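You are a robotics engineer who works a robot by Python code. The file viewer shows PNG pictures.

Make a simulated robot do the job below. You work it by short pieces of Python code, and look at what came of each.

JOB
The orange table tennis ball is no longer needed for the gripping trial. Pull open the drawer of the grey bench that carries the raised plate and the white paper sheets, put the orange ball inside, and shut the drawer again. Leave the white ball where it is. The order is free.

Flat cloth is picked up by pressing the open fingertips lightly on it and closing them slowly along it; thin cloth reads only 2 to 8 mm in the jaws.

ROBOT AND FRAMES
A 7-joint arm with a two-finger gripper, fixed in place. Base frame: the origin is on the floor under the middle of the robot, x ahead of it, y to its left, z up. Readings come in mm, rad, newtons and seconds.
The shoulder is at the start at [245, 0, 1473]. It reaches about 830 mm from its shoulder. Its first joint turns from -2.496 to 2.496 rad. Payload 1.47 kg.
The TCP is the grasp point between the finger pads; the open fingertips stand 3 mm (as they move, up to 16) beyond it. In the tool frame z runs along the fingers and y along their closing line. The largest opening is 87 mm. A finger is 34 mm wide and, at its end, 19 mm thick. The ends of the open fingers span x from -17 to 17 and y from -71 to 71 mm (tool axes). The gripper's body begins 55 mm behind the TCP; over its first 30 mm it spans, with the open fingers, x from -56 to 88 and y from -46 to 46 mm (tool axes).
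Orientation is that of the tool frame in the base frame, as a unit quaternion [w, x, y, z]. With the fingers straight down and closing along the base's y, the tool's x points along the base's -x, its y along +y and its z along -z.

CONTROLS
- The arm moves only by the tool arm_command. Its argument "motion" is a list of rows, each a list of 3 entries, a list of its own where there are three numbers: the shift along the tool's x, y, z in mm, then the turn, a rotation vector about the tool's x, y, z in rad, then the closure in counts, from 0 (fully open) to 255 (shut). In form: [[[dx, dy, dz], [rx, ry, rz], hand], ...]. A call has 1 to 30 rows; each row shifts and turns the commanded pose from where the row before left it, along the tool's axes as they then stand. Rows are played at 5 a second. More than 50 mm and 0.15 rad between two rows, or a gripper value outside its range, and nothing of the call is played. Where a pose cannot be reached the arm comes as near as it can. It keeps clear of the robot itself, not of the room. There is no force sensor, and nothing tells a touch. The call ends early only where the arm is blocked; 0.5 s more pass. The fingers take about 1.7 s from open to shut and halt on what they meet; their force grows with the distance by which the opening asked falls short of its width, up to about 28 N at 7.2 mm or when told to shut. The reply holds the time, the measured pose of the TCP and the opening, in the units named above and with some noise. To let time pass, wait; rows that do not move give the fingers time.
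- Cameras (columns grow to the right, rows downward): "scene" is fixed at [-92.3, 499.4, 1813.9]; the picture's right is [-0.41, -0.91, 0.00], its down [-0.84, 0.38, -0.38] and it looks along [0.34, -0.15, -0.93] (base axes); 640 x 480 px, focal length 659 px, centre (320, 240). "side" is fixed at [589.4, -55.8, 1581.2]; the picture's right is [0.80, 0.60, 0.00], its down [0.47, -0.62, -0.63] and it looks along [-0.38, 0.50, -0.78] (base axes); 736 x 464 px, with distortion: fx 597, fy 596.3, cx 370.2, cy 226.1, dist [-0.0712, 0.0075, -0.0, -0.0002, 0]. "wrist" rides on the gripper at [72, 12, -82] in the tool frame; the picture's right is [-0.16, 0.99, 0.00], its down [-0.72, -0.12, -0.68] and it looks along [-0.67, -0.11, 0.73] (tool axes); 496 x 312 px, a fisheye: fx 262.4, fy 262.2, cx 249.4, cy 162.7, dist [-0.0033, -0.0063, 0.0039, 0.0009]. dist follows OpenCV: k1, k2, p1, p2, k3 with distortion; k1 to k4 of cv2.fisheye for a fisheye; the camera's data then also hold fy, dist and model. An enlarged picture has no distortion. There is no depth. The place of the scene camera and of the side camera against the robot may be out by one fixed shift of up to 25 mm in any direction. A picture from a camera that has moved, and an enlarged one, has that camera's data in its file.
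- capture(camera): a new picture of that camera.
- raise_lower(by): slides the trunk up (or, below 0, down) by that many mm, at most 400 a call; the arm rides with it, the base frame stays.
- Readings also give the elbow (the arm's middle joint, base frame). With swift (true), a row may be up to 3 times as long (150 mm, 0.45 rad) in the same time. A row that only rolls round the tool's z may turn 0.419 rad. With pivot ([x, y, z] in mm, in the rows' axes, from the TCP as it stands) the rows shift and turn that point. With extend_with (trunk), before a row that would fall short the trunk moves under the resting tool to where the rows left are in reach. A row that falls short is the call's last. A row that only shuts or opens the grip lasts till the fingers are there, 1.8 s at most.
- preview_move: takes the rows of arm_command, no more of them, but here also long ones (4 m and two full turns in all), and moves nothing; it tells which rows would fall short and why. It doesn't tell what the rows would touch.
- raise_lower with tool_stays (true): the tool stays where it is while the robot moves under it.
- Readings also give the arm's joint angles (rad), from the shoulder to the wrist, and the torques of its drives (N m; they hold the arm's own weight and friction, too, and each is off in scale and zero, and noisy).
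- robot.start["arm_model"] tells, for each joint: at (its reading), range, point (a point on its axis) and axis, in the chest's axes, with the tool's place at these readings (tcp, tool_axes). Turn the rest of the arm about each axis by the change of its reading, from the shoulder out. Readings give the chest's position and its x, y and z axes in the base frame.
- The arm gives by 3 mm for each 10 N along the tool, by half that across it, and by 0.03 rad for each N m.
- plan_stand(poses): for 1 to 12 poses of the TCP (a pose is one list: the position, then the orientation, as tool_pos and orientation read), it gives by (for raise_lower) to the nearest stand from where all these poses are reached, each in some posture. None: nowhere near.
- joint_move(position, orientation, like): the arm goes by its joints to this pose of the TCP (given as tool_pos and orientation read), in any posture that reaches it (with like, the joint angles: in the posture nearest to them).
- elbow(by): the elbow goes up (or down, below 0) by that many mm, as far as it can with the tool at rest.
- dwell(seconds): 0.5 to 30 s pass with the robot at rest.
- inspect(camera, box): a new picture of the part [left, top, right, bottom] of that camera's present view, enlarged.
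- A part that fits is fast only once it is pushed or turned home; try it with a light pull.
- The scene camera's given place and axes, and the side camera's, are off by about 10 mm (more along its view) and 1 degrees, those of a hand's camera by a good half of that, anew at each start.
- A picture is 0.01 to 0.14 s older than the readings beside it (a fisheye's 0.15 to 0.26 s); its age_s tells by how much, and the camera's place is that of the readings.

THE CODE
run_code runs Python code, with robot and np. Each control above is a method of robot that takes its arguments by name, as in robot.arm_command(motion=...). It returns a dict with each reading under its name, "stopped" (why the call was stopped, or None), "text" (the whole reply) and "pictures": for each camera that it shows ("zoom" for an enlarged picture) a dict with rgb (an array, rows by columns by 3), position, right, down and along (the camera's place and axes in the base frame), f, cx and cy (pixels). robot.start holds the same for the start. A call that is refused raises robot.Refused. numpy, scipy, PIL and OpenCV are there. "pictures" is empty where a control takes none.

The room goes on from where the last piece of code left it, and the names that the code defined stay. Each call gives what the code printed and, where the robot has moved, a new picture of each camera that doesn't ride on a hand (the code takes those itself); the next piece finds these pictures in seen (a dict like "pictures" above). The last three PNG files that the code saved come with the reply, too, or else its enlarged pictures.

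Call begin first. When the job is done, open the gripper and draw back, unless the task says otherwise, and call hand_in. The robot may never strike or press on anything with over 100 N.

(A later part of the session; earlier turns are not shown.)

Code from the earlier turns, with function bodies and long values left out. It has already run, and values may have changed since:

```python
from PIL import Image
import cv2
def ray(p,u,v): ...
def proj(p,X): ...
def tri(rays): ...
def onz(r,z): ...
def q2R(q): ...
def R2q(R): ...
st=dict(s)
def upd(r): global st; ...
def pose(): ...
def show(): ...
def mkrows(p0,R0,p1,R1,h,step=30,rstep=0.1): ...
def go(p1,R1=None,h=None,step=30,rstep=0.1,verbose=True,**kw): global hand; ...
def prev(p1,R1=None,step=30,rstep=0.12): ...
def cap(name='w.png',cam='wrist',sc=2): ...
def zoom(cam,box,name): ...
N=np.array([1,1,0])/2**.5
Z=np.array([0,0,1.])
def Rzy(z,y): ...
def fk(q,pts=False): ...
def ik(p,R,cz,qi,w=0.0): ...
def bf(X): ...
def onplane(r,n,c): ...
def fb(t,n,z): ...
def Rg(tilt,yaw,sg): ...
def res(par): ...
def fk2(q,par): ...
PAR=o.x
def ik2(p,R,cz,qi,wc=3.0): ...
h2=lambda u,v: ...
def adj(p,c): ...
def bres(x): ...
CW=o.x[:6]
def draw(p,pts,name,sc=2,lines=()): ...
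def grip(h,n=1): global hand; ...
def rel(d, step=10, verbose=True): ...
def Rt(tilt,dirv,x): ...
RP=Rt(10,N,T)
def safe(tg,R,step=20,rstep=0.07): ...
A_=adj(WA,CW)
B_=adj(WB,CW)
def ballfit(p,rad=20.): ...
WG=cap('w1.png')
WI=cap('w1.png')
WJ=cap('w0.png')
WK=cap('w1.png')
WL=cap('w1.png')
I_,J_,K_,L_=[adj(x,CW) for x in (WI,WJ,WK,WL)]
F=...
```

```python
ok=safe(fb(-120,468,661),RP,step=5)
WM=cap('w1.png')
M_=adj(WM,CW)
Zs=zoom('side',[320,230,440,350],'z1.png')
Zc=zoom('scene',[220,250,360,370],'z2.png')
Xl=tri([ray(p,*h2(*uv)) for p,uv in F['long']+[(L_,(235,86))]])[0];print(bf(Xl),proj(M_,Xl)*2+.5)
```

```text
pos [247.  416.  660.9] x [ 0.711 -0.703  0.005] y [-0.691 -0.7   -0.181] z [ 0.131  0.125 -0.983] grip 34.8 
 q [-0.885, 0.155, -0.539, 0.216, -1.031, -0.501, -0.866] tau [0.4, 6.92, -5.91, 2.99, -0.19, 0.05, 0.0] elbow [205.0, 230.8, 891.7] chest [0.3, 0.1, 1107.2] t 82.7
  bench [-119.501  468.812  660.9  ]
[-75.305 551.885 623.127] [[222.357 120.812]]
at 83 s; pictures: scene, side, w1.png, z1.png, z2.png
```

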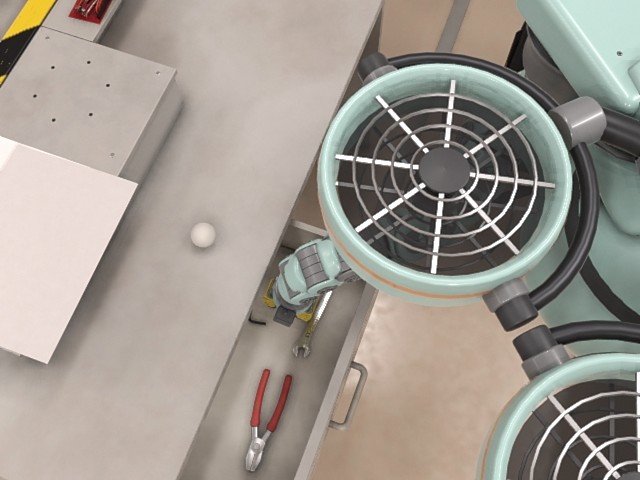

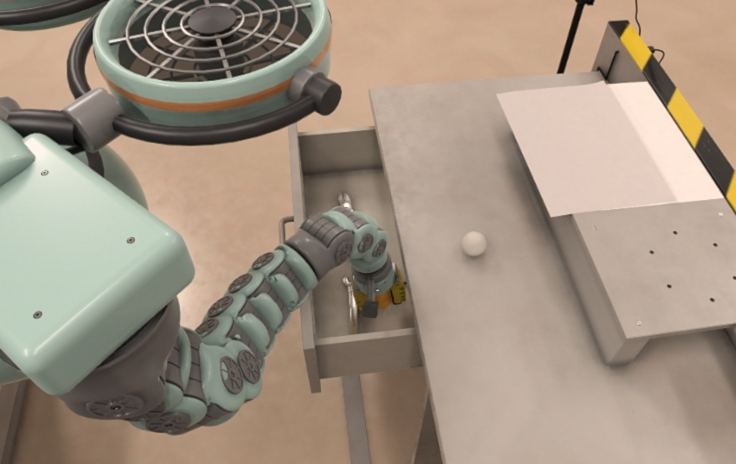

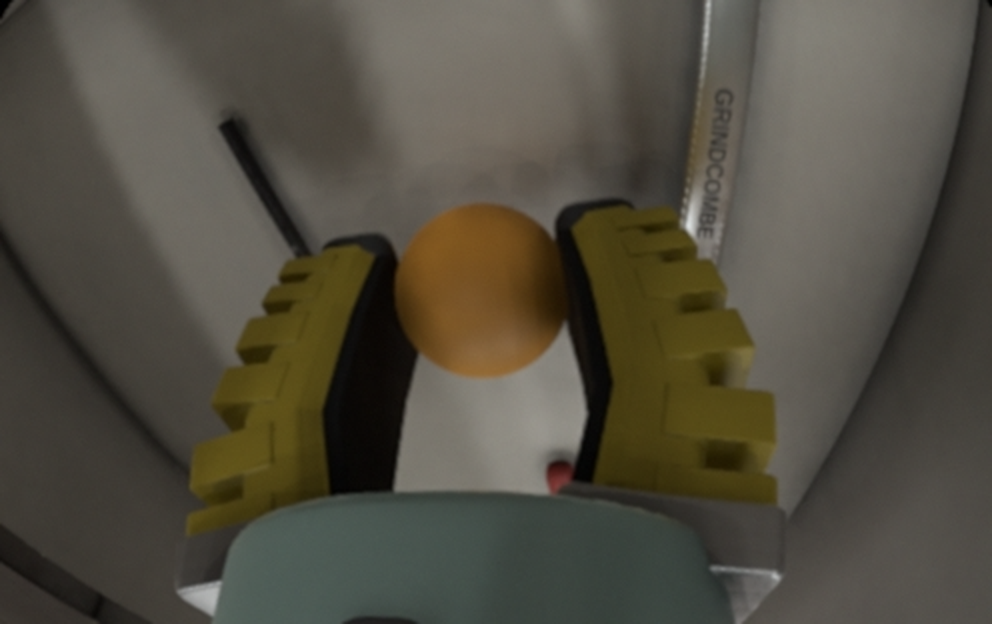

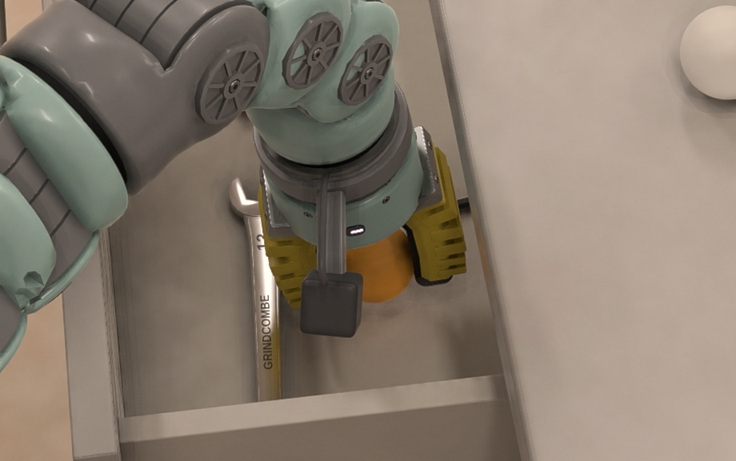

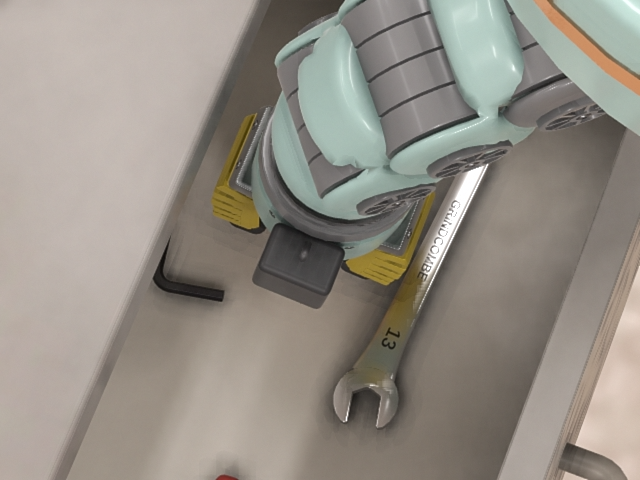

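```python
rel(-Z*11+N*1,step=3)
WN=cap('w1.png')
N_=adj(WN,CW)
X,e=tri([ray(p,*h2(*uv)) for p,uv in F['long']+[(L_,(235,86)),(M_,(227,122))]]);print(bf(X),e,proj(N_,X)*2+.5)
a=np.hstack([cv2.resize(w['rgb'][50:200,150:340],None,fx=2.5,fy=2.5,interpolation=cv2.INTER_CUBIC) for w in (WG,WN)])
Image.fromarray(a).save('cmp.png')
Zs=zoom('side',[340,270,420,340],'z1.png')
```

```text
pos [246.6 414.9 651.3] x [ 0.711 -0.703  0.004] y [-0.691 -0.7   -0.18 ] z [ 0.129  0.126 -0.984] grip 34.8 
 q [-0.871, 0.162, -0.524, 0.197, -0.997, -0.489, -0.831] tau [0.73, 6.74, -6.18, 2.17, -0.25, 0.01, -0.1] elbow [210.2, 229.6, 886.4] chest [0.4, 0.2, 1107.2] t 83.8
  bench [-119.006  467.751  651.3  ]
[-75.643 552.25  622.19 ] [0.6, 1.3, 1.0, 1.3, 0.9, 1.2] [[207.366 133.822]]
at 84 s; pictures: scene, side, w1.png, cmp.png, z1.png
```

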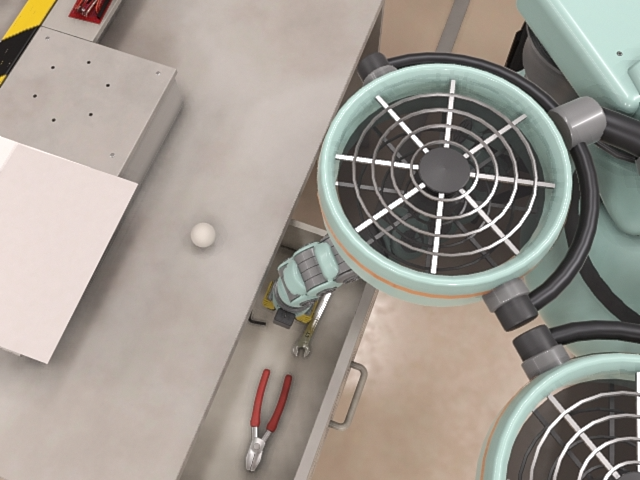

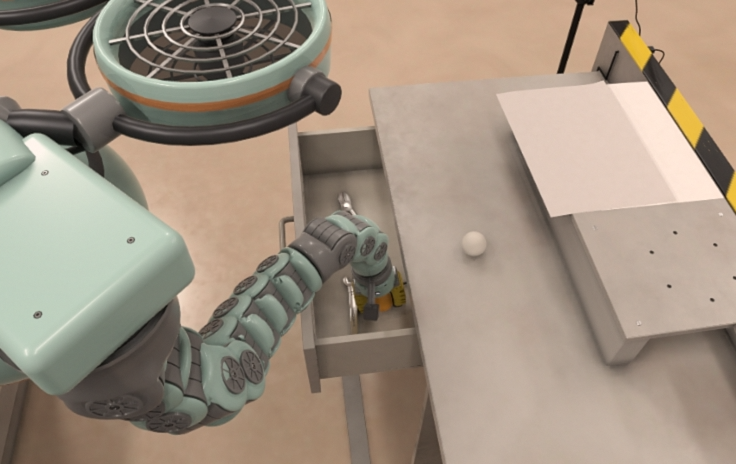

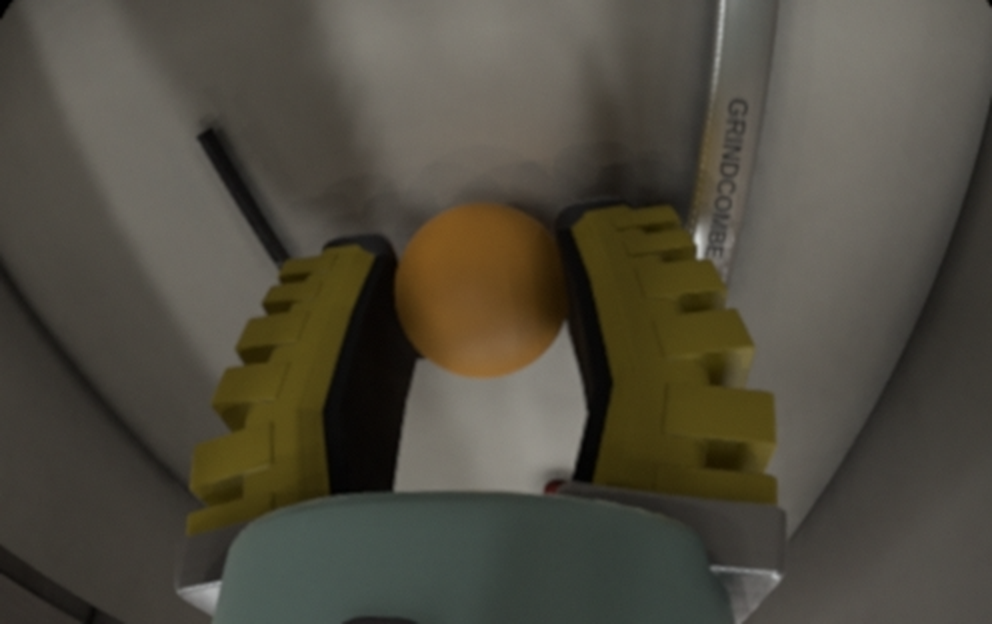

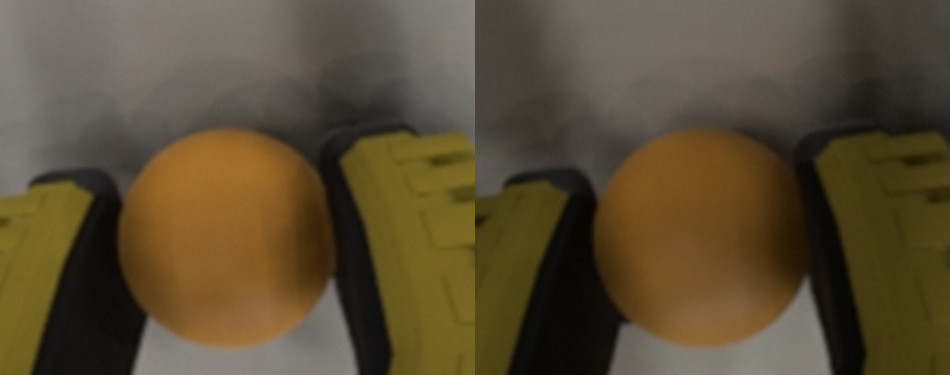

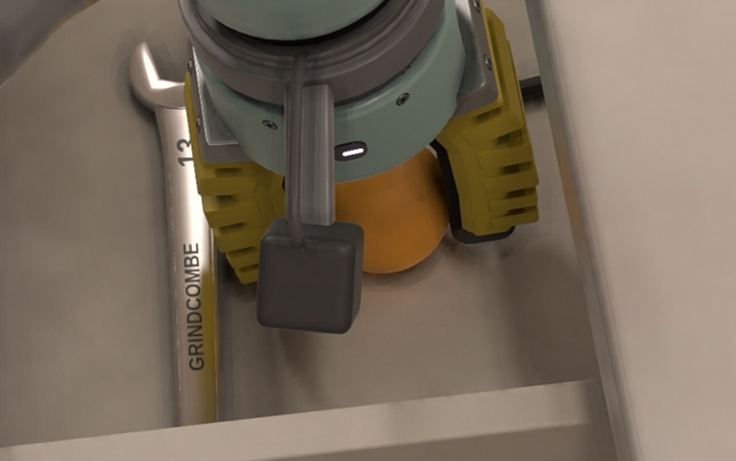

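```python
rel(-Z*1.5+N*1,step=3)
r=upd(robot.arm_command(motion=[[[0,0,0],[0,0,0],h] for h in (150,140,130,120,112,112)]));hand=112;show()
r=upd(robot.dwell(seconds=1))
WO=cap('w1.png')
Zs=zoom('side',[340,270,420,340],'z1.png')
```

```text
pos [248.5 415.4 649.2] x [ 0.711 -0.703  0.004] y [-0.691 -0.7   -0.18 ] z [ 0.129  0.126 -0.984] grip 34.8 
 q [-0.867, 0.164, -0.522, 0.195, -0.991, -0.487, -0.827] tau [0.2, 6.71, -5.93, 2.0, -0.31, 0.03, -0.02] elbow [213.4, 231.5, 885.1] chest [0.4, 0.2, 1107.2] t 84.3
  bench [-118.016  469.448  649.2  ]
pos [248.3 415.3 649.1] x [ 0.711 -0.703  0.004] y [-0.691 -0.7   -0.18 ] z [ 0.129  0.126 -0.984] grip 53.5 
 q [-0.867, 0.164, -0.522, 0.195, -0.991, -0.487, -0.827] tau [0.42, 6.86, -6.01, 2.03, -0.22, 0.02, -0.03] elbow [213.4, 231.5, 885.1] chest [0.4, 0.2, 1107.2] t 86.9
at 88 s; pictures: scene, side, w1.png, z1.png
```

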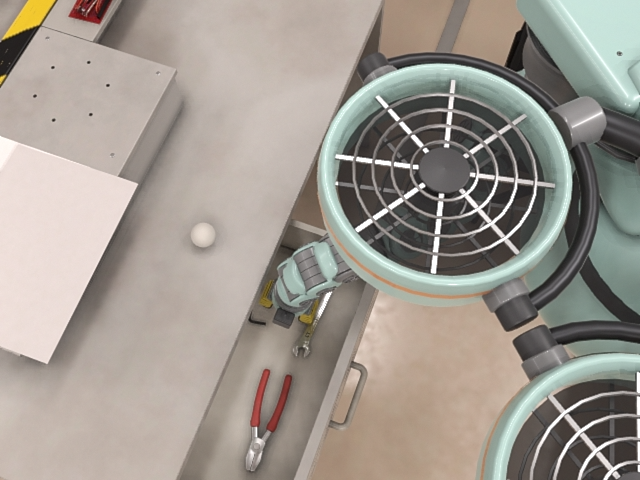

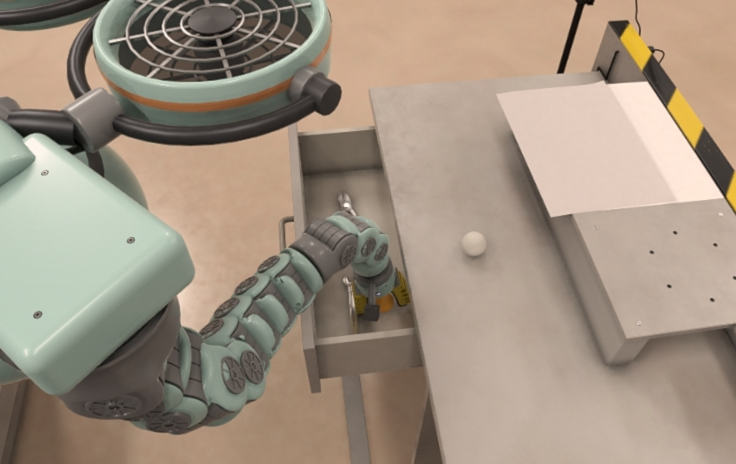

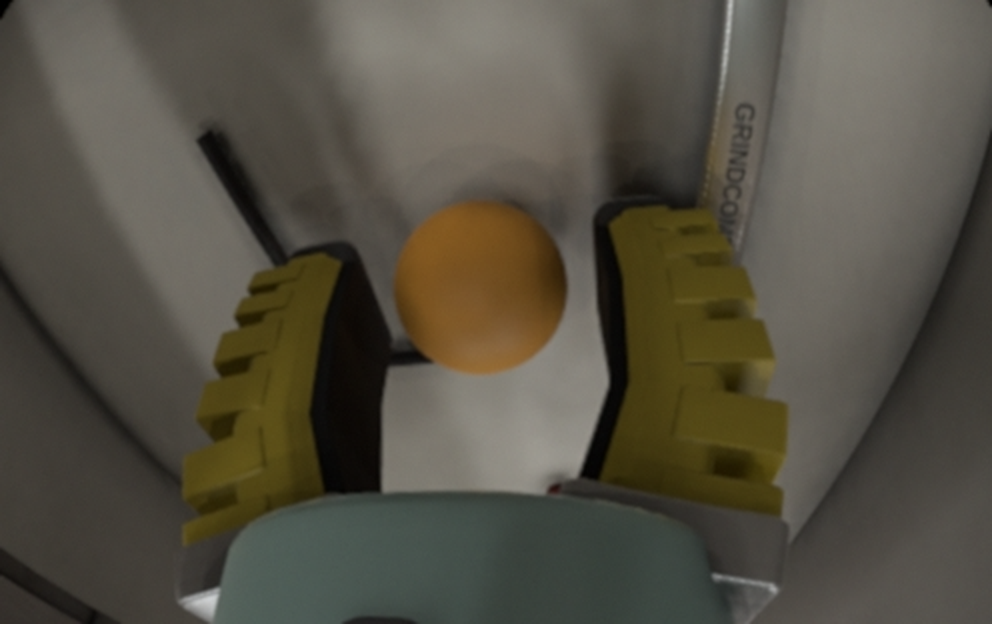

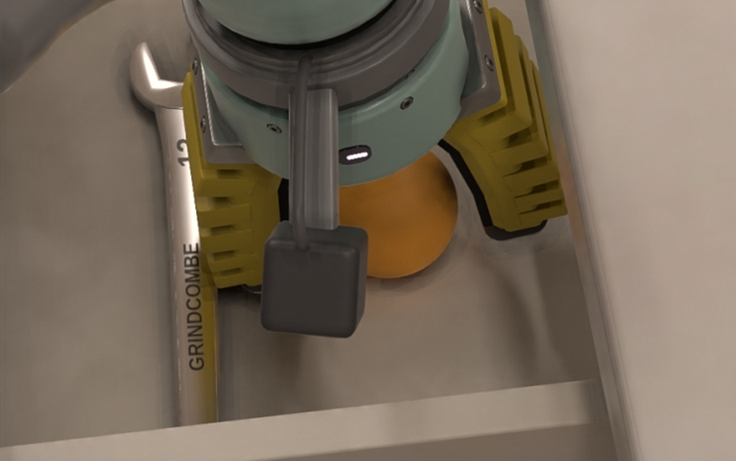

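```python
p,R=pose()
rel(-R[:,2]*38,step=5)
ok=safe(fb(-122,426,722),RP,step=7)
if ok:
    r=upd(robot.raise_lower(by=160));show();print(bf(pose()[0]))
WP=cap('w1.png')
```

```text
pos [244.5 412.7 686. ] x [ 0.711 -0.703  0.005] y [-0.691 -0.7   -0.181] z [ 0.131  0.125 -0.983] grip 49.9 
 q [-0.92, 0.148, -0.574, 0.25, -1.103, -0.531, -0.929] tau [0.79, 6.59, -5.93, 1.59, -0.12, -0.01, -0.02] elbow [191.0, 225.3, 903.0] chest [0.4, 0.3, 1107.2] t 90.1
  bench [-118.935  464.711  686.   ]
pos [216.1 386.6 721.5] x [ 0.704 -0.71   0.006] y [-0.699 -0.695 -0.171] z [ 0.126  0.116 -0.985] grip 49.9 
 q [-1.115, 0.12, -0.641, 0.332, -1.302, -0.569, -1.018] tau [0.91, 6.75, -5.13, 1.68, -0.15, 0.01, 0.01] elbow [146.6, 203.7, 923.0] chest [0.3, 0.2, 1107.2] t 92.0
  bench [-120.562  426.173  721.5  ]
pos [213.  386.7 881.9] x [ 0.704 -0.71   0.006] y [-0.699 -0.695 -0.171] z [ 0.126  0.116 -0.985] grip 49.9 
 q [-1.138, 0.124, -0.625, 0.337, -1.276, -0.574, -1.018] tau [0.07, 6.58, -5.29, 1.17, -0.27, -0.05, -0.1] elbow [147.6, 202.1, 1081.4] chest [-0.3, 1.1, 1265.9] t 94.5
[-122.824  424.052  881.9  ]
at 94 s; pictures: scene, side, w1.png
```

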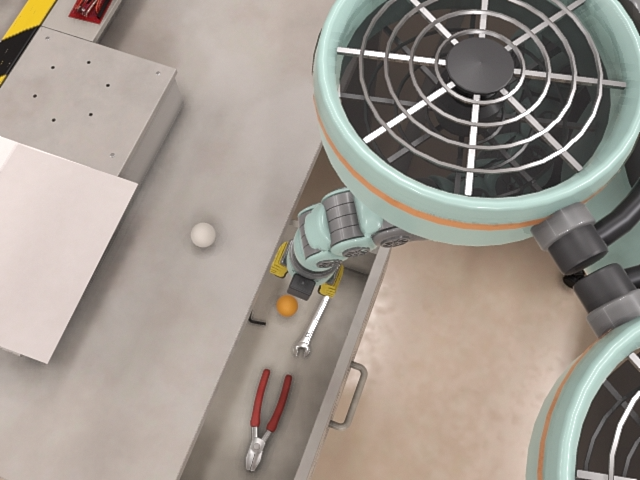

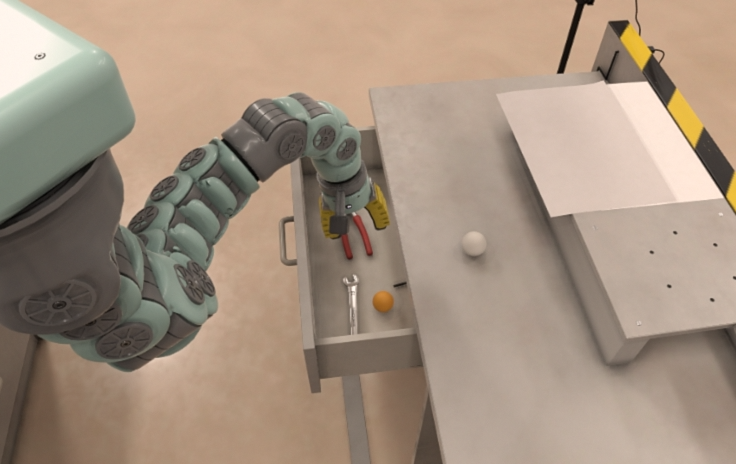

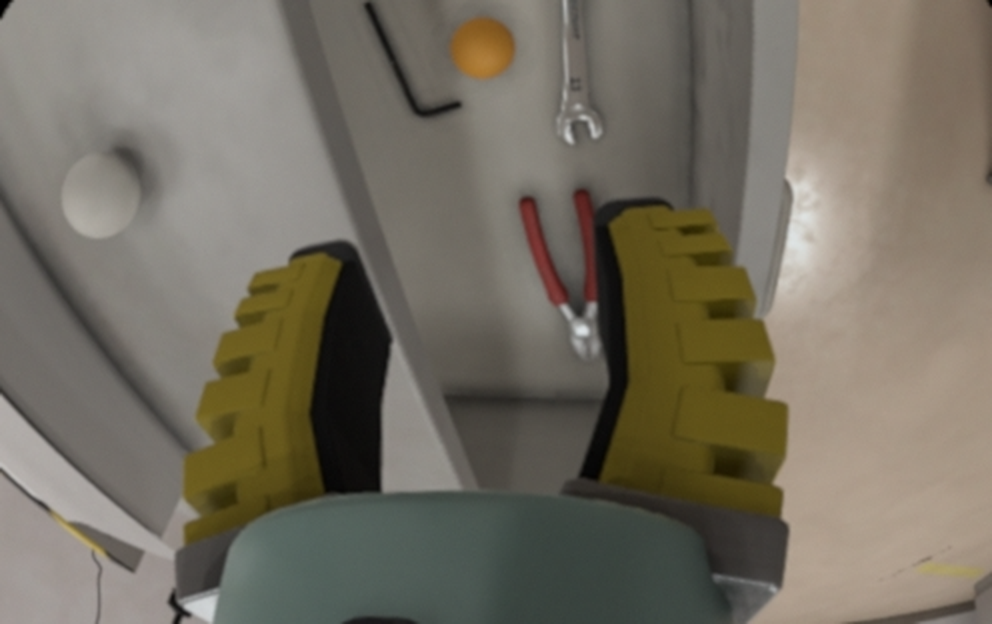

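```python
hand=110
cz=st['chest position'][2]
ok=safe(fb(-160,445,915),RP) and safe(fb(-220,460,cz-315),Rg(20,30,-1))
if ok:
    cz=st['chest position'][2]
    ok=safe(fb(-243,300,cz-288),Rg(14,32,-1),step=15)
if ok:
    ok=safe(fb(-245,248,cz-286),Rg(16,33,-1),step=8)
print(ok)
```

```text
pos [202.3 427.7 914.9] x [ 0.71  -0.704 -0.001] y [-0.694 -0.7   -0.17 ] z [ 0.119  0.121 -0.985] grip 49.9 
 q [-1.148, 0.225, -0.55, 0.29, -1.007, -0.63, -0.855] tau [0.16, 8.4, -4.77, 1.79, -0.3, 0.11, -0.06] elbow [169.6, 242.1, 1093.4] chest [0.9, 0.5, 1263.8] t 95.6
  bench [-159.382  445.477  914.9  ]
pos [171.4 480.7 950.6] x [ 0.93  -0.317 -0.186] y [-0.275 -0.267 -0.923] z [ 0.243  0.91  -0.336] grip 49.9 
 q [-1.597, 0.056, -0.422, 0.394, -1.335, -0.195, -0.859] tau [0.67, 7.77, -3.27, 2.79, -0.38, 0.79, 0.01] elbow [116.6, 124.8, 1004.2] chest [1.6, 0.6, 1261.7] t 99.2
  bench [-218.708  461.104  950.6  ]
pos [ 36.9 384.4 975. ] x [ 0.956 -0.257 -0.141] y [-0.195 -0.199 -0.96 ] z [ 0.218  0.946 -0.24 ] grip 49.9 
 q [-2.255, 0.07, -0.346, 0.407, -1.787, -0.332, -0.34] tau [0.12, 7.41, -1.58, 2.65, -1.25, 0.36, -0.06] elbow [74.6, 48.4, 995.7] chest [1.7, 0.5, 1261.7] t 101.9
  bench [-245.72   297.904  975.   ]
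pos [  3.  349.  975.6] x [ 0.952 -0.252 -0.172] y [-0.23  -0.226 -0.947] z [ 0.2    0.941 -0.273] grip 49.9 
 q [-2.225, 0.065, -0.48, 0.372, -2.091, -0.339, -0.182] tau [0.04, 7.49, -2.53, 2.11, -1.25, 0.26, 0.01] elbow [50.0, 18.6, 1020.0] chest [0.1, -0.7, 1262.9] t 103.8
  bench [-244.659  248.902  975.6  ]
True
at 104 s; pictures: scene, side
```

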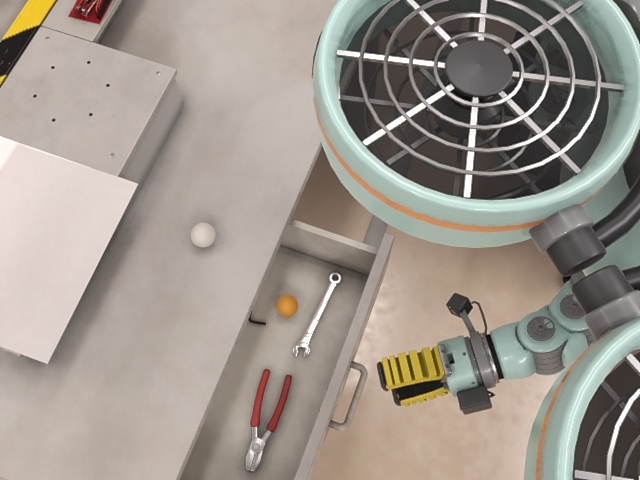

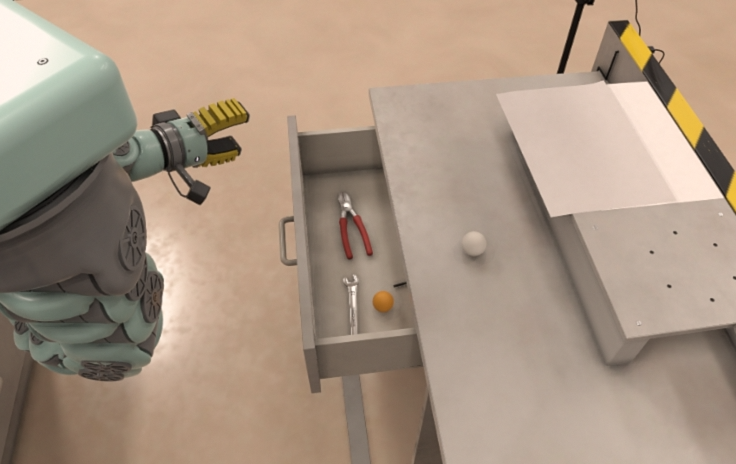

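```python
r=upd(robot.raise_lower(by=-200));show()
r=upd(robot.raise_lower(by=float(697-pose()[0][2])));show();print(bf(pose()[0]))
ok=safe(fb(-241,265,697),Rg(12,28,-1),step=5,rstep=0.03)
WQ=cap('w1.png')
p,R=pose()
draw(adj(WQ,CW),[fb(t,291,698) for t in range(-285,-190,10)]+[p],'w1.png')
Zc=zoom('scene',[300,330,460,450],'z2.png')
draw(Zc,[fb(t,291,698) for t in range(-285,-190,10)]+[p],'z2.png',sc=1)
```

```text
pos [  3.7 349.4 776.2] x [ 0.952 -0.251 -0.173] y [-0.231 -0.226 -0.946] z [ 0.198  0.941 -0.273] grip 49.9 
 q [-2.227, 0.065, -0.482, 0.374, -2.093, -0.339, -0.185] tau [0.71, 7.14, -2.62, 2.15, -1.23, 0.26, 0.01] elbow [52.6, 18.0, 816.6] chest [-0.4, 1.1, 1061.8] t 106.9
pos [  3.6 349.2 696.9] x [ 0.952 -0.251 -0.173] y [-0.231 -0.226 -0.946] z [ 0.198  0.941 -0.273] grip 49.9 
 q [-2.232, 0.065, -0.476, 0.374, -2.084, -0.339, -0.182] tau [0.68, 7.13, -2.65, 2.11, -1.23, 0.27, 0.01] elbow [51.0, 22.4, 740.0] chest [-0.1, 0.2, 985.3] t 108.4
[-244.376  249.467  696.9  ]
pos [ 15.4 359.4 696.1] x [ 0.943 -0.315 -0.11 ] y [-0.17  -0.171 -0.97 ] z [ 0.287  0.934 -0.215] grip 49.9 
 q [-2.187, 0.077, -0.449, 0.342, -2.15, -0.372, -0.113] tau [0.55, 7.87, -3.14, 2.08, -1.49, 0.12, -0.12] elbow [51.6, 28.6, 730.8] chest [0.8, -0.3, 983.8] t 109.8
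  bench [-243.245  265.024  696.1  ]
at 110 s; pictures: scene, side, w1.png, z2.png
```

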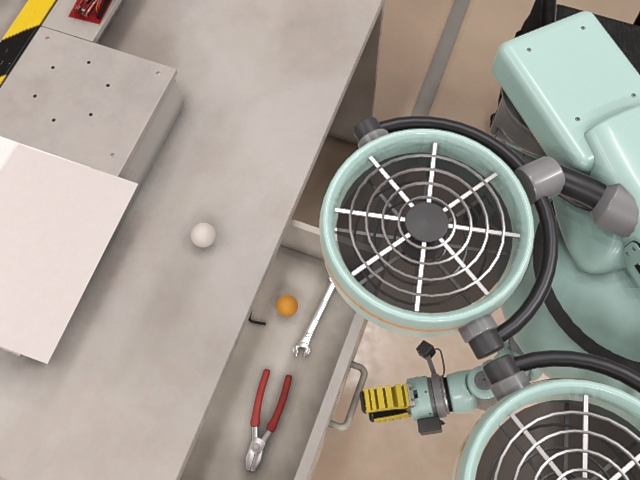

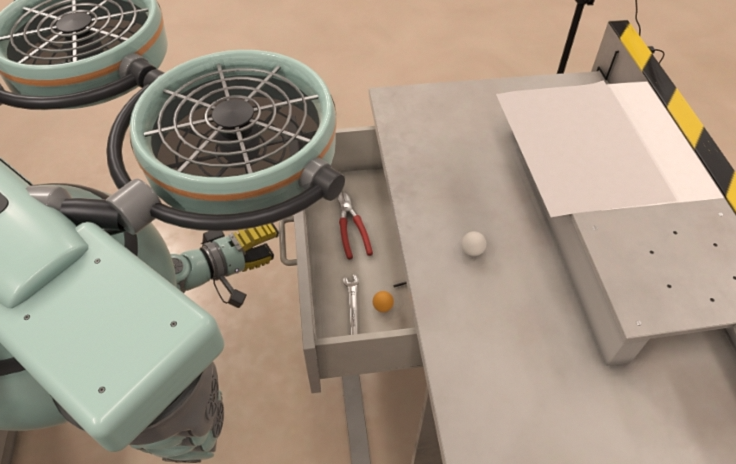

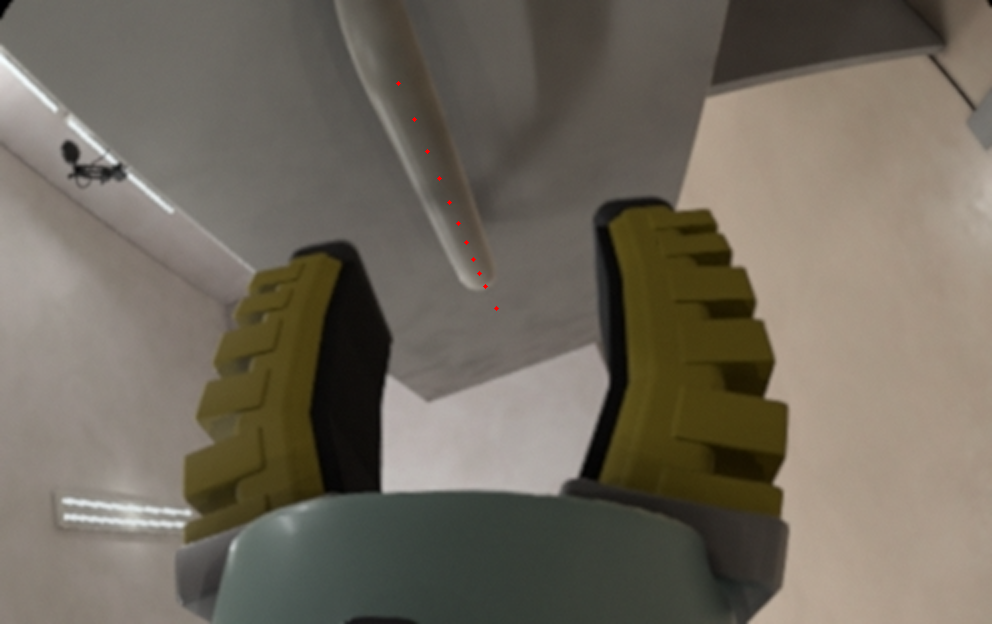

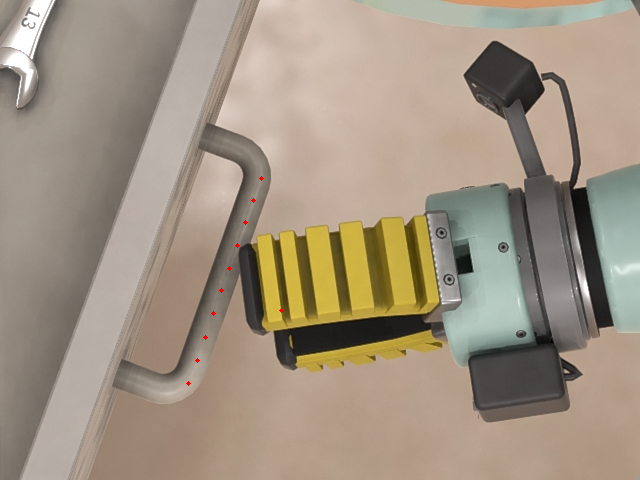

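```python
RC=Rg(10,22,-1)
ok=safe(fb(-238,286,697.5),RC,step=4,rstep=0.03)
p,R=pose()
r=prev(p+N*215,R,step=10)
if ok and 'every row' in r['text']:
    grip(190);grip(255,2)
    print(bf(pose()[0]))
WR=cap('w1.png')
Zc=zoom('scene',[300,330,460,450],'z2.png')
```

```text
pos [ 37.1 367.7 697.8] x [ 0.914 -0.4   -0.069] y [-0.13  -0.127 -0.983] z [ 0.384  0.908 -0.168] grip 49.9 
 q [-2.166, 0.096, -0.408, 0.319, -2.14, -0.41, -0.082] tau [0.74, 8.0, -2.98, 2.41, -1.54, 0.05, -0.01] elbow [53.7, 48.4, 727.7] chest [0.9, -0.2, 983.8] t 111.4
  bench [-233.77   286.237  697.8  ]
every row is in reach
pos [ 37.1 367.8 697.9] x [ 0.914 -0.4   -0.069] y [-0.13  -0.127 -0.983] z [ 0.384  0.908 -0.168] grip 24.1 
 q [-2.166, 0.096, -0.408, 0.319, -2.14, -0.41, -0.082] tau [0.43, 7.75, -2.74, 2.31, -1.61, 0.04, -0.07] elbow [53.7, 48.4, 727.7] chest [0.8, -0.2, 983.8] t 112.3
pos [ 34.6 366.8 697.8] x [ 0.914 -0.399 -0.069] y [-0.13  -0.128 -0.983] z [ 0.384  0.908 -0.169] grip 0.0 
 q [-2.169, 0.096, -0.41, 0.321, -2.14, -0.41, -0.08] tau [1.31, 9.9, -1.38, 4.8, -1.96, 0.16, -0.06] elbow [54.4, 47.4, 725.1] chest [0.2, -1.0, 983.7] t 113.5
[-234.901  283.833  697.8  ]
at 114 s; pictures: scene, side, w1.png, z2.png
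```

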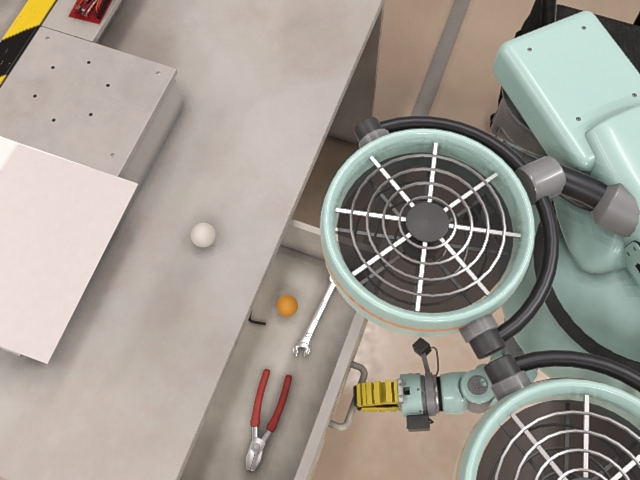

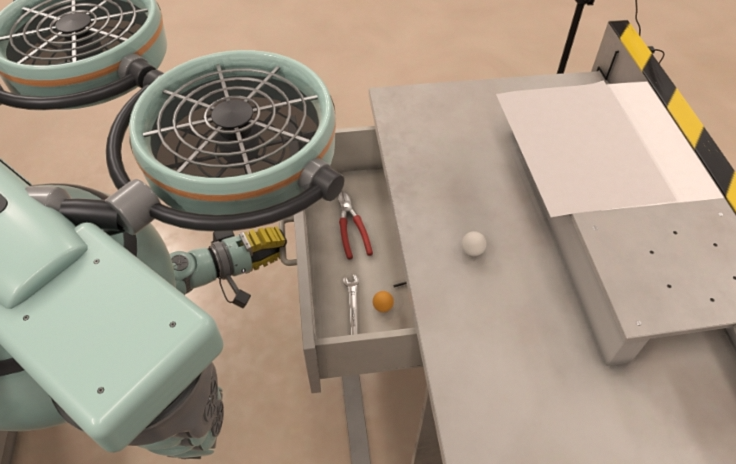

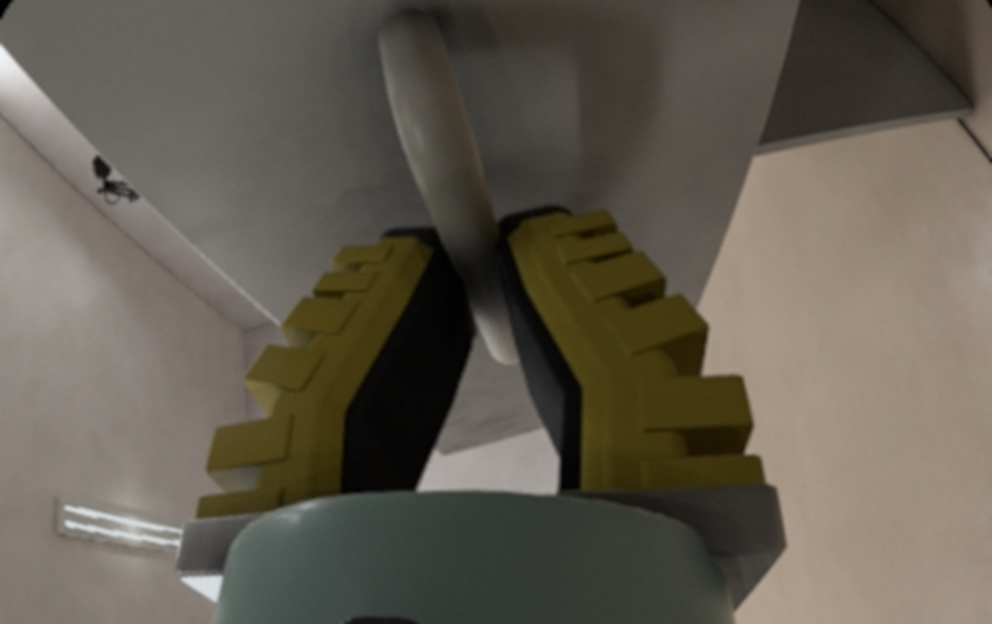

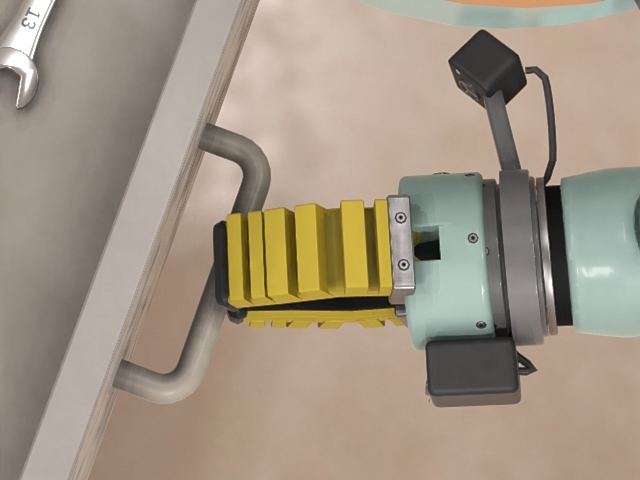

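```python
r=rel(N*60,step=4)
if not r['stopped']: r=rel(N*70,step=5)
WS=cap('w1.png')
```

```text
pos [ 77.6 408.6 697.4] x [ 0.914 -0.4   -0.069] y [-0.13  -0.127 -0.983] z [ 0.384  0.908 -0.168] grip 0.0 
 q [-2.028, 0.084, -0.393, 0.346, -2.063, -0.342, -0.166] tau [1.02, 7.69, -1.62, 2.86, -1.29, 0.16, -0.15] elbow [68.6, 76.2, 723.4] chest [0.4, -0.7, 983.7] t 116.9
  bench [-234.052  343.795  697.4  ]
pos [127.4 459.1 698. ] x [ 0.914 -0.401 -0.067] y [-0.128 -0.127 -0.984] z [ 0.386  0.907 -0.168] grip 0.0 
 q [-1.822, 0.089, -0.375, 0.344, -1.95, -0.278, -0.258] tau [1.12, 10.78, -1.9, 2.86, -1.08, 1.22, -0.04] elbow [92.9, 116.1, 718.1] chest [0.4, -0.9, 983.7] t 120.0
  bench [-234.547  414.718  698.   ]
at 120 s; pictures: scene, side, w1.png
```

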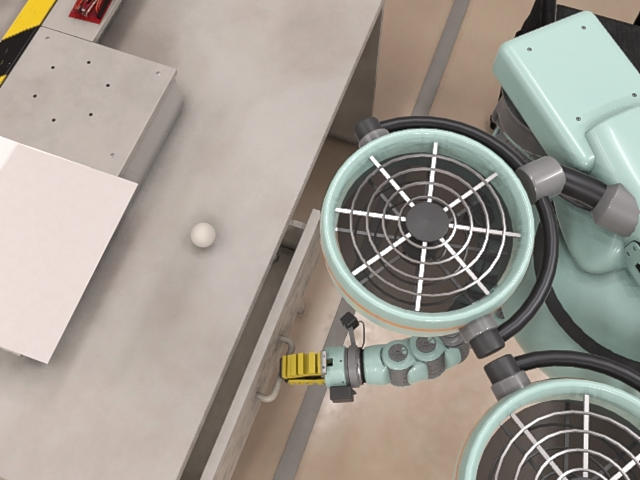

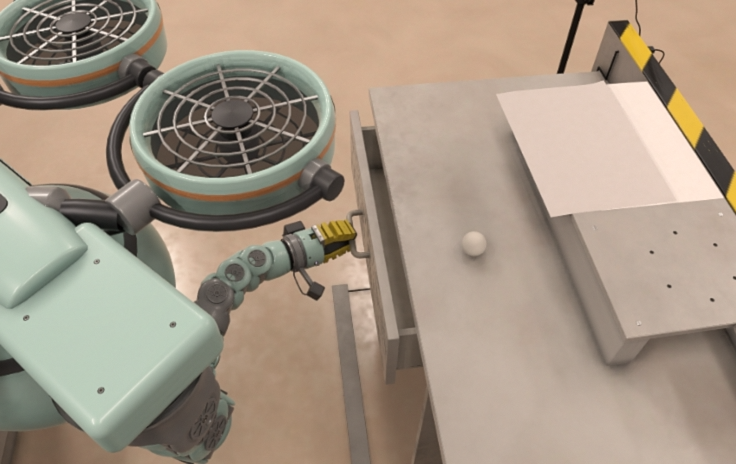

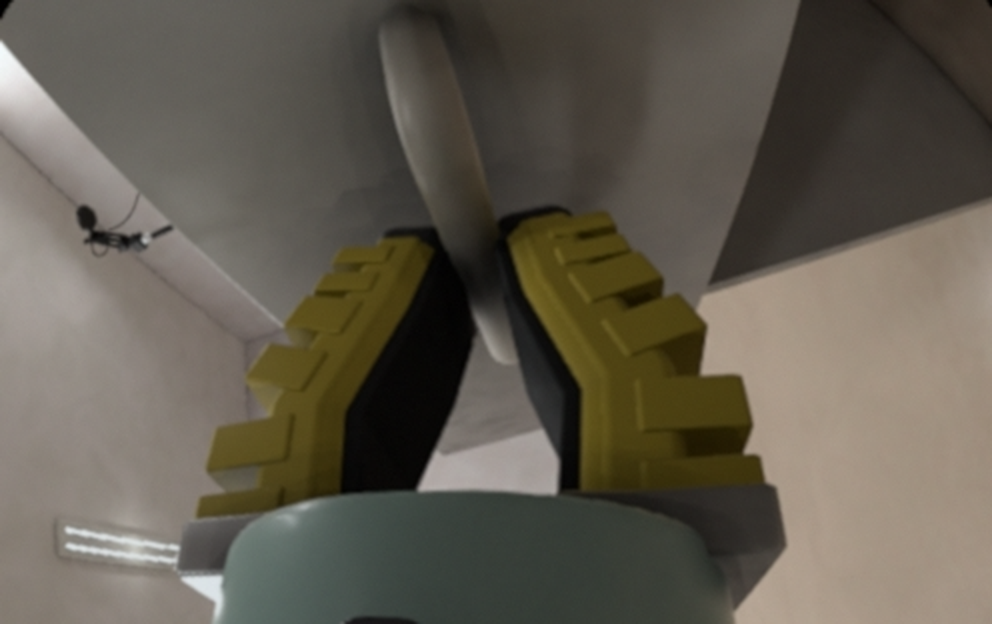

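```python
def force():
    q=np.array(st['joint angles']);J=np.zeros((3,7));p0=fk2(q,PAR)[0]
    for i in range(7):
        d=np.zeros(7);d[i]=1e-4;J[:,i]=(fk2(q+d,PAR)[0]-p0)/1e-4/1000
    return J
r=rel(N*67,step=4)
tau0=np.array(st['joint torques'])
for i in range(5):
    r=rel(N*3,step=1.5,verbose=False)
    f=np.linalg.lstsq(force().T,np.array(st['joint torques'])-tau0,rcond=None)[0]
    print(bf(pose()[0]),st['joint torques'],'dF',bf(f).round(1))
    if r['stopped'] or bf(f)[1]>8: break
WT=cap('w1.png')
Zc=zoom('scene',[200,310,340,415],'z2.png')
```

```text
pos [175.1 507.7 697.2] x [ 0.914 -0.401 -0.068] y [-0.128 -0.125 -0.984] z [ 0.386  0.908 -0.165] grip 0.0 
 q [-1.621, 0.115, -0.351, 0.318, -1.831, -0.234, -0.307] tau [0.74, 6.33, -2.72, -0.27, -0.47, 0.51, -0.08] elbow [122.4, 156.7, 718.9] chest [0.7, -0.7, 983.8] t 123.8
  bench [-235.184  482.813  697.2  ]
[-234.901  484.792  698.1  ] [0.82, 7.13, -2.16, -0.41, -0.43, 0.75, 0.02] dF [-1.3  1.8 -0.5]
[-235.113  486.702  696.2  ] [0.66, 10.08, -2.22, 2.19, -0.75, 1.12, 0.03] dF [-1.   1.5  1.6]
[-234.83   487.692  698.   ] [1.18, 10.1, -2.07, 2.47, -0.65, 1.5, 0.04] dF [-1.2  2.2  1.5]
[-234.972  488.116  697.9  ] [2.81, 10.75, 0.6, 3.63, -0.71, -0.3, 0.08] dF [-2.1  8.1 -0.5]
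at 127 s; pictures: scene, side, w1.png, z2.png
```

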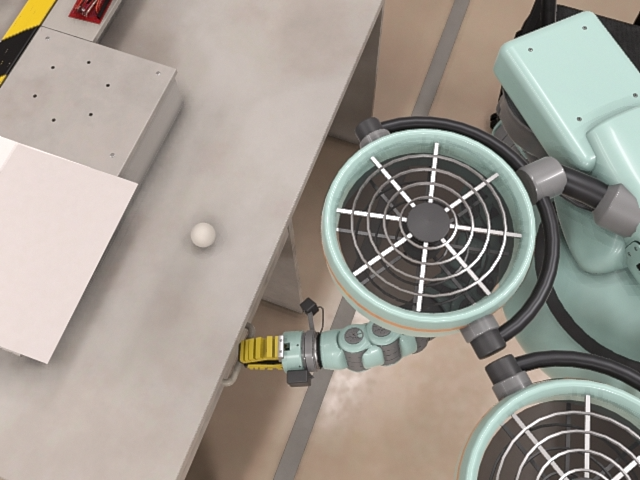

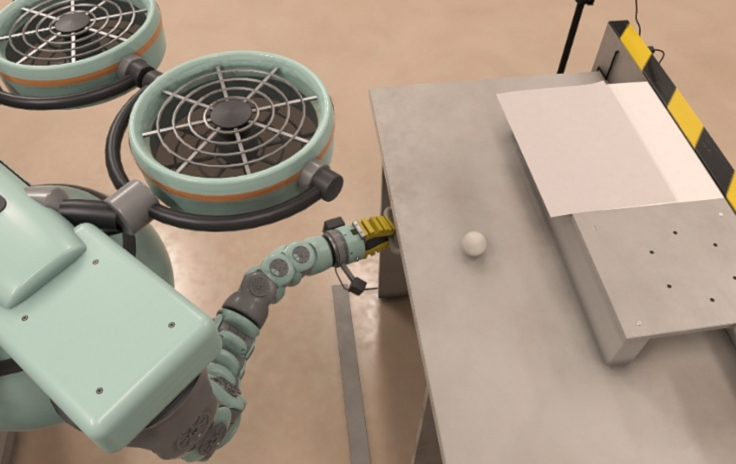

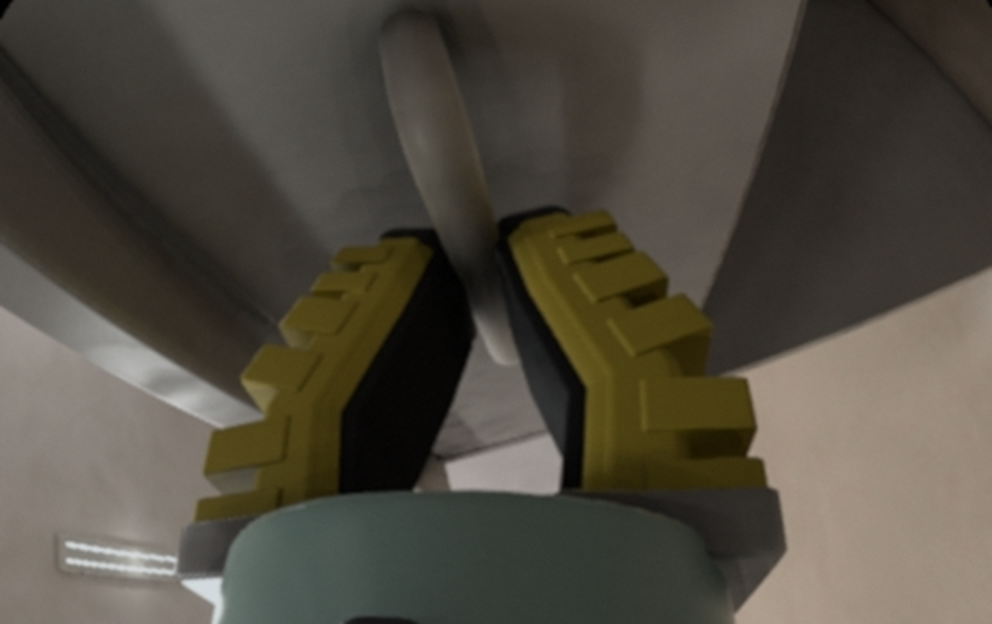

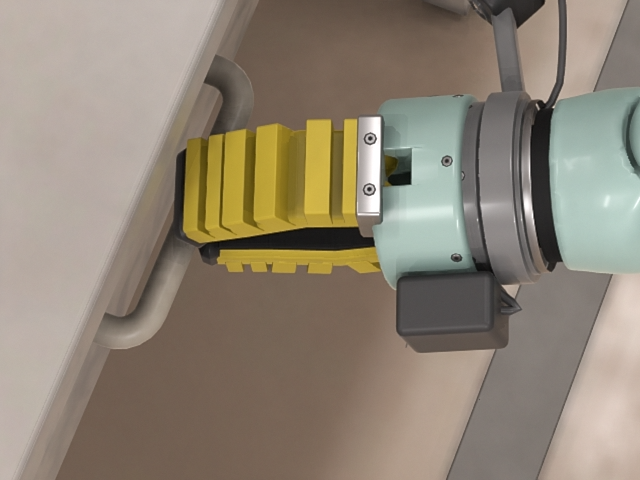

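```python
rel(-N*2,step=2)
grip(200);grip(110,2)
r=rel(-N*40,step=5)
r=rel(-N*50,step=10)
grip(0,2)
Zc=zoom('scene',[160,250,320,410],'z2.png')
Zs=zoom('side',[330,160,490,320],'z1.png')
WU=cap('w1.png')
```

```text
pos [178.9 511.2 697.9] x [ 0.913 -0.402 -0.069] y [-0.13  -0.127 -0.983] z [ 0.387  0.907 -0.168] grip 0.7 
 q [-1.597, 0.12, -0.347, 0.311, -1.813, -0.23, -0.312] tau [1.78, 8.16, -0.45, 1.83, -0.6, -0.42, 0.08] elbow [124.7, 166.4, 721.0] chest [-0.4, -1.1, 984.1] t 127.2
  bench [-234.972  487.974  697.9  ]
pos [182.  514.7 696.7] x [ 0.913 -0.402 -0.069] y [-0.129 -0.124 -0.984] z [ 0.387  0.907 -0.165] grip 20.9 
 q [-1.593, 0.124, -0.34, 0.307, -1.808, -0.23, -0.3] tau [0.39, 8.85, -3.13, 3.31, -1.0, 0.33, -0.09] elbow [125.8, 167.6, 720.1] chest [-1.0, -0.6, 984.2] t 128.2
pos [181.9 516.2 697.5] x [ 0.913 -0.402 -0.069] y [-0.129 -0.124 -0.984] z [ 0.387  0.907 -0.165] grip 51.0 
 q [-1.592, 0.124, -0.34, 0.307, -1.808, -0.23, -0.302] tau [0.35, 8.66, -3.03, 3.04, -0.99, 0.36, -0.05] elbow [125.8, 167.6, 720.1] chest [-0.9, -0.2, 984.2] t 129.3
pos [153.6 487.4 697.4] x [ 0.913 -0.402 -0.069] y [-0.129 -0.124 -0.984] z [ 0.387  0.907 -0.165] grip 51.0 
 q [-1.716, 0.105, -0.354, 0.33, -1.871, -0.255, -0.284] tau [0.18, 8.7, -2.56, 2.87, -1.12, 0.2, 0.02] elbow [107.5, 142.5, 718.7] chest [-0.9, -0.2, 984.2] t 131.3
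  bench [-236.032  453.255  697.4  ]
pos [117.8 450.5 697.1] x [ 0.914 -0.4   -0.068] y [-0.128 -0.126 -0.984] z [ 0.385  0.908 -0.166] grip 51.0 
 q [-1.874, 0.091, -0.365, 0.346, -1.948, -0.293, -0.239] tau [0.1, 8.28, -2.15, 2.88, -1.29, 0.2, 0.02] elbow [86.7, 106.4, 717.3] chest [-1.0, -0.4, 984.2] t 132.7
  bench [-235.254  401.849  697.1  ]
pos [118.  451.  697.4] x [ 0.914 -0.4   -0.068] y [-0.128 -0.126 -0.984] z [ 0.385  0.908 -0.166] grip 87.3 
 q [-1.874, 0.091, -0.365, 0.346, -1.946, -0.293, -0.239] tau [0.33, 8.02, -2.49, 2.95, -1.21, 0.19, -0.04] elbow [86.7, 106.4, 717.3] chest [-0.9, -0.2, 984.2] t 133.8
at 134 s; pictures: scene, side, z2.png, z1.png, w1.png
```

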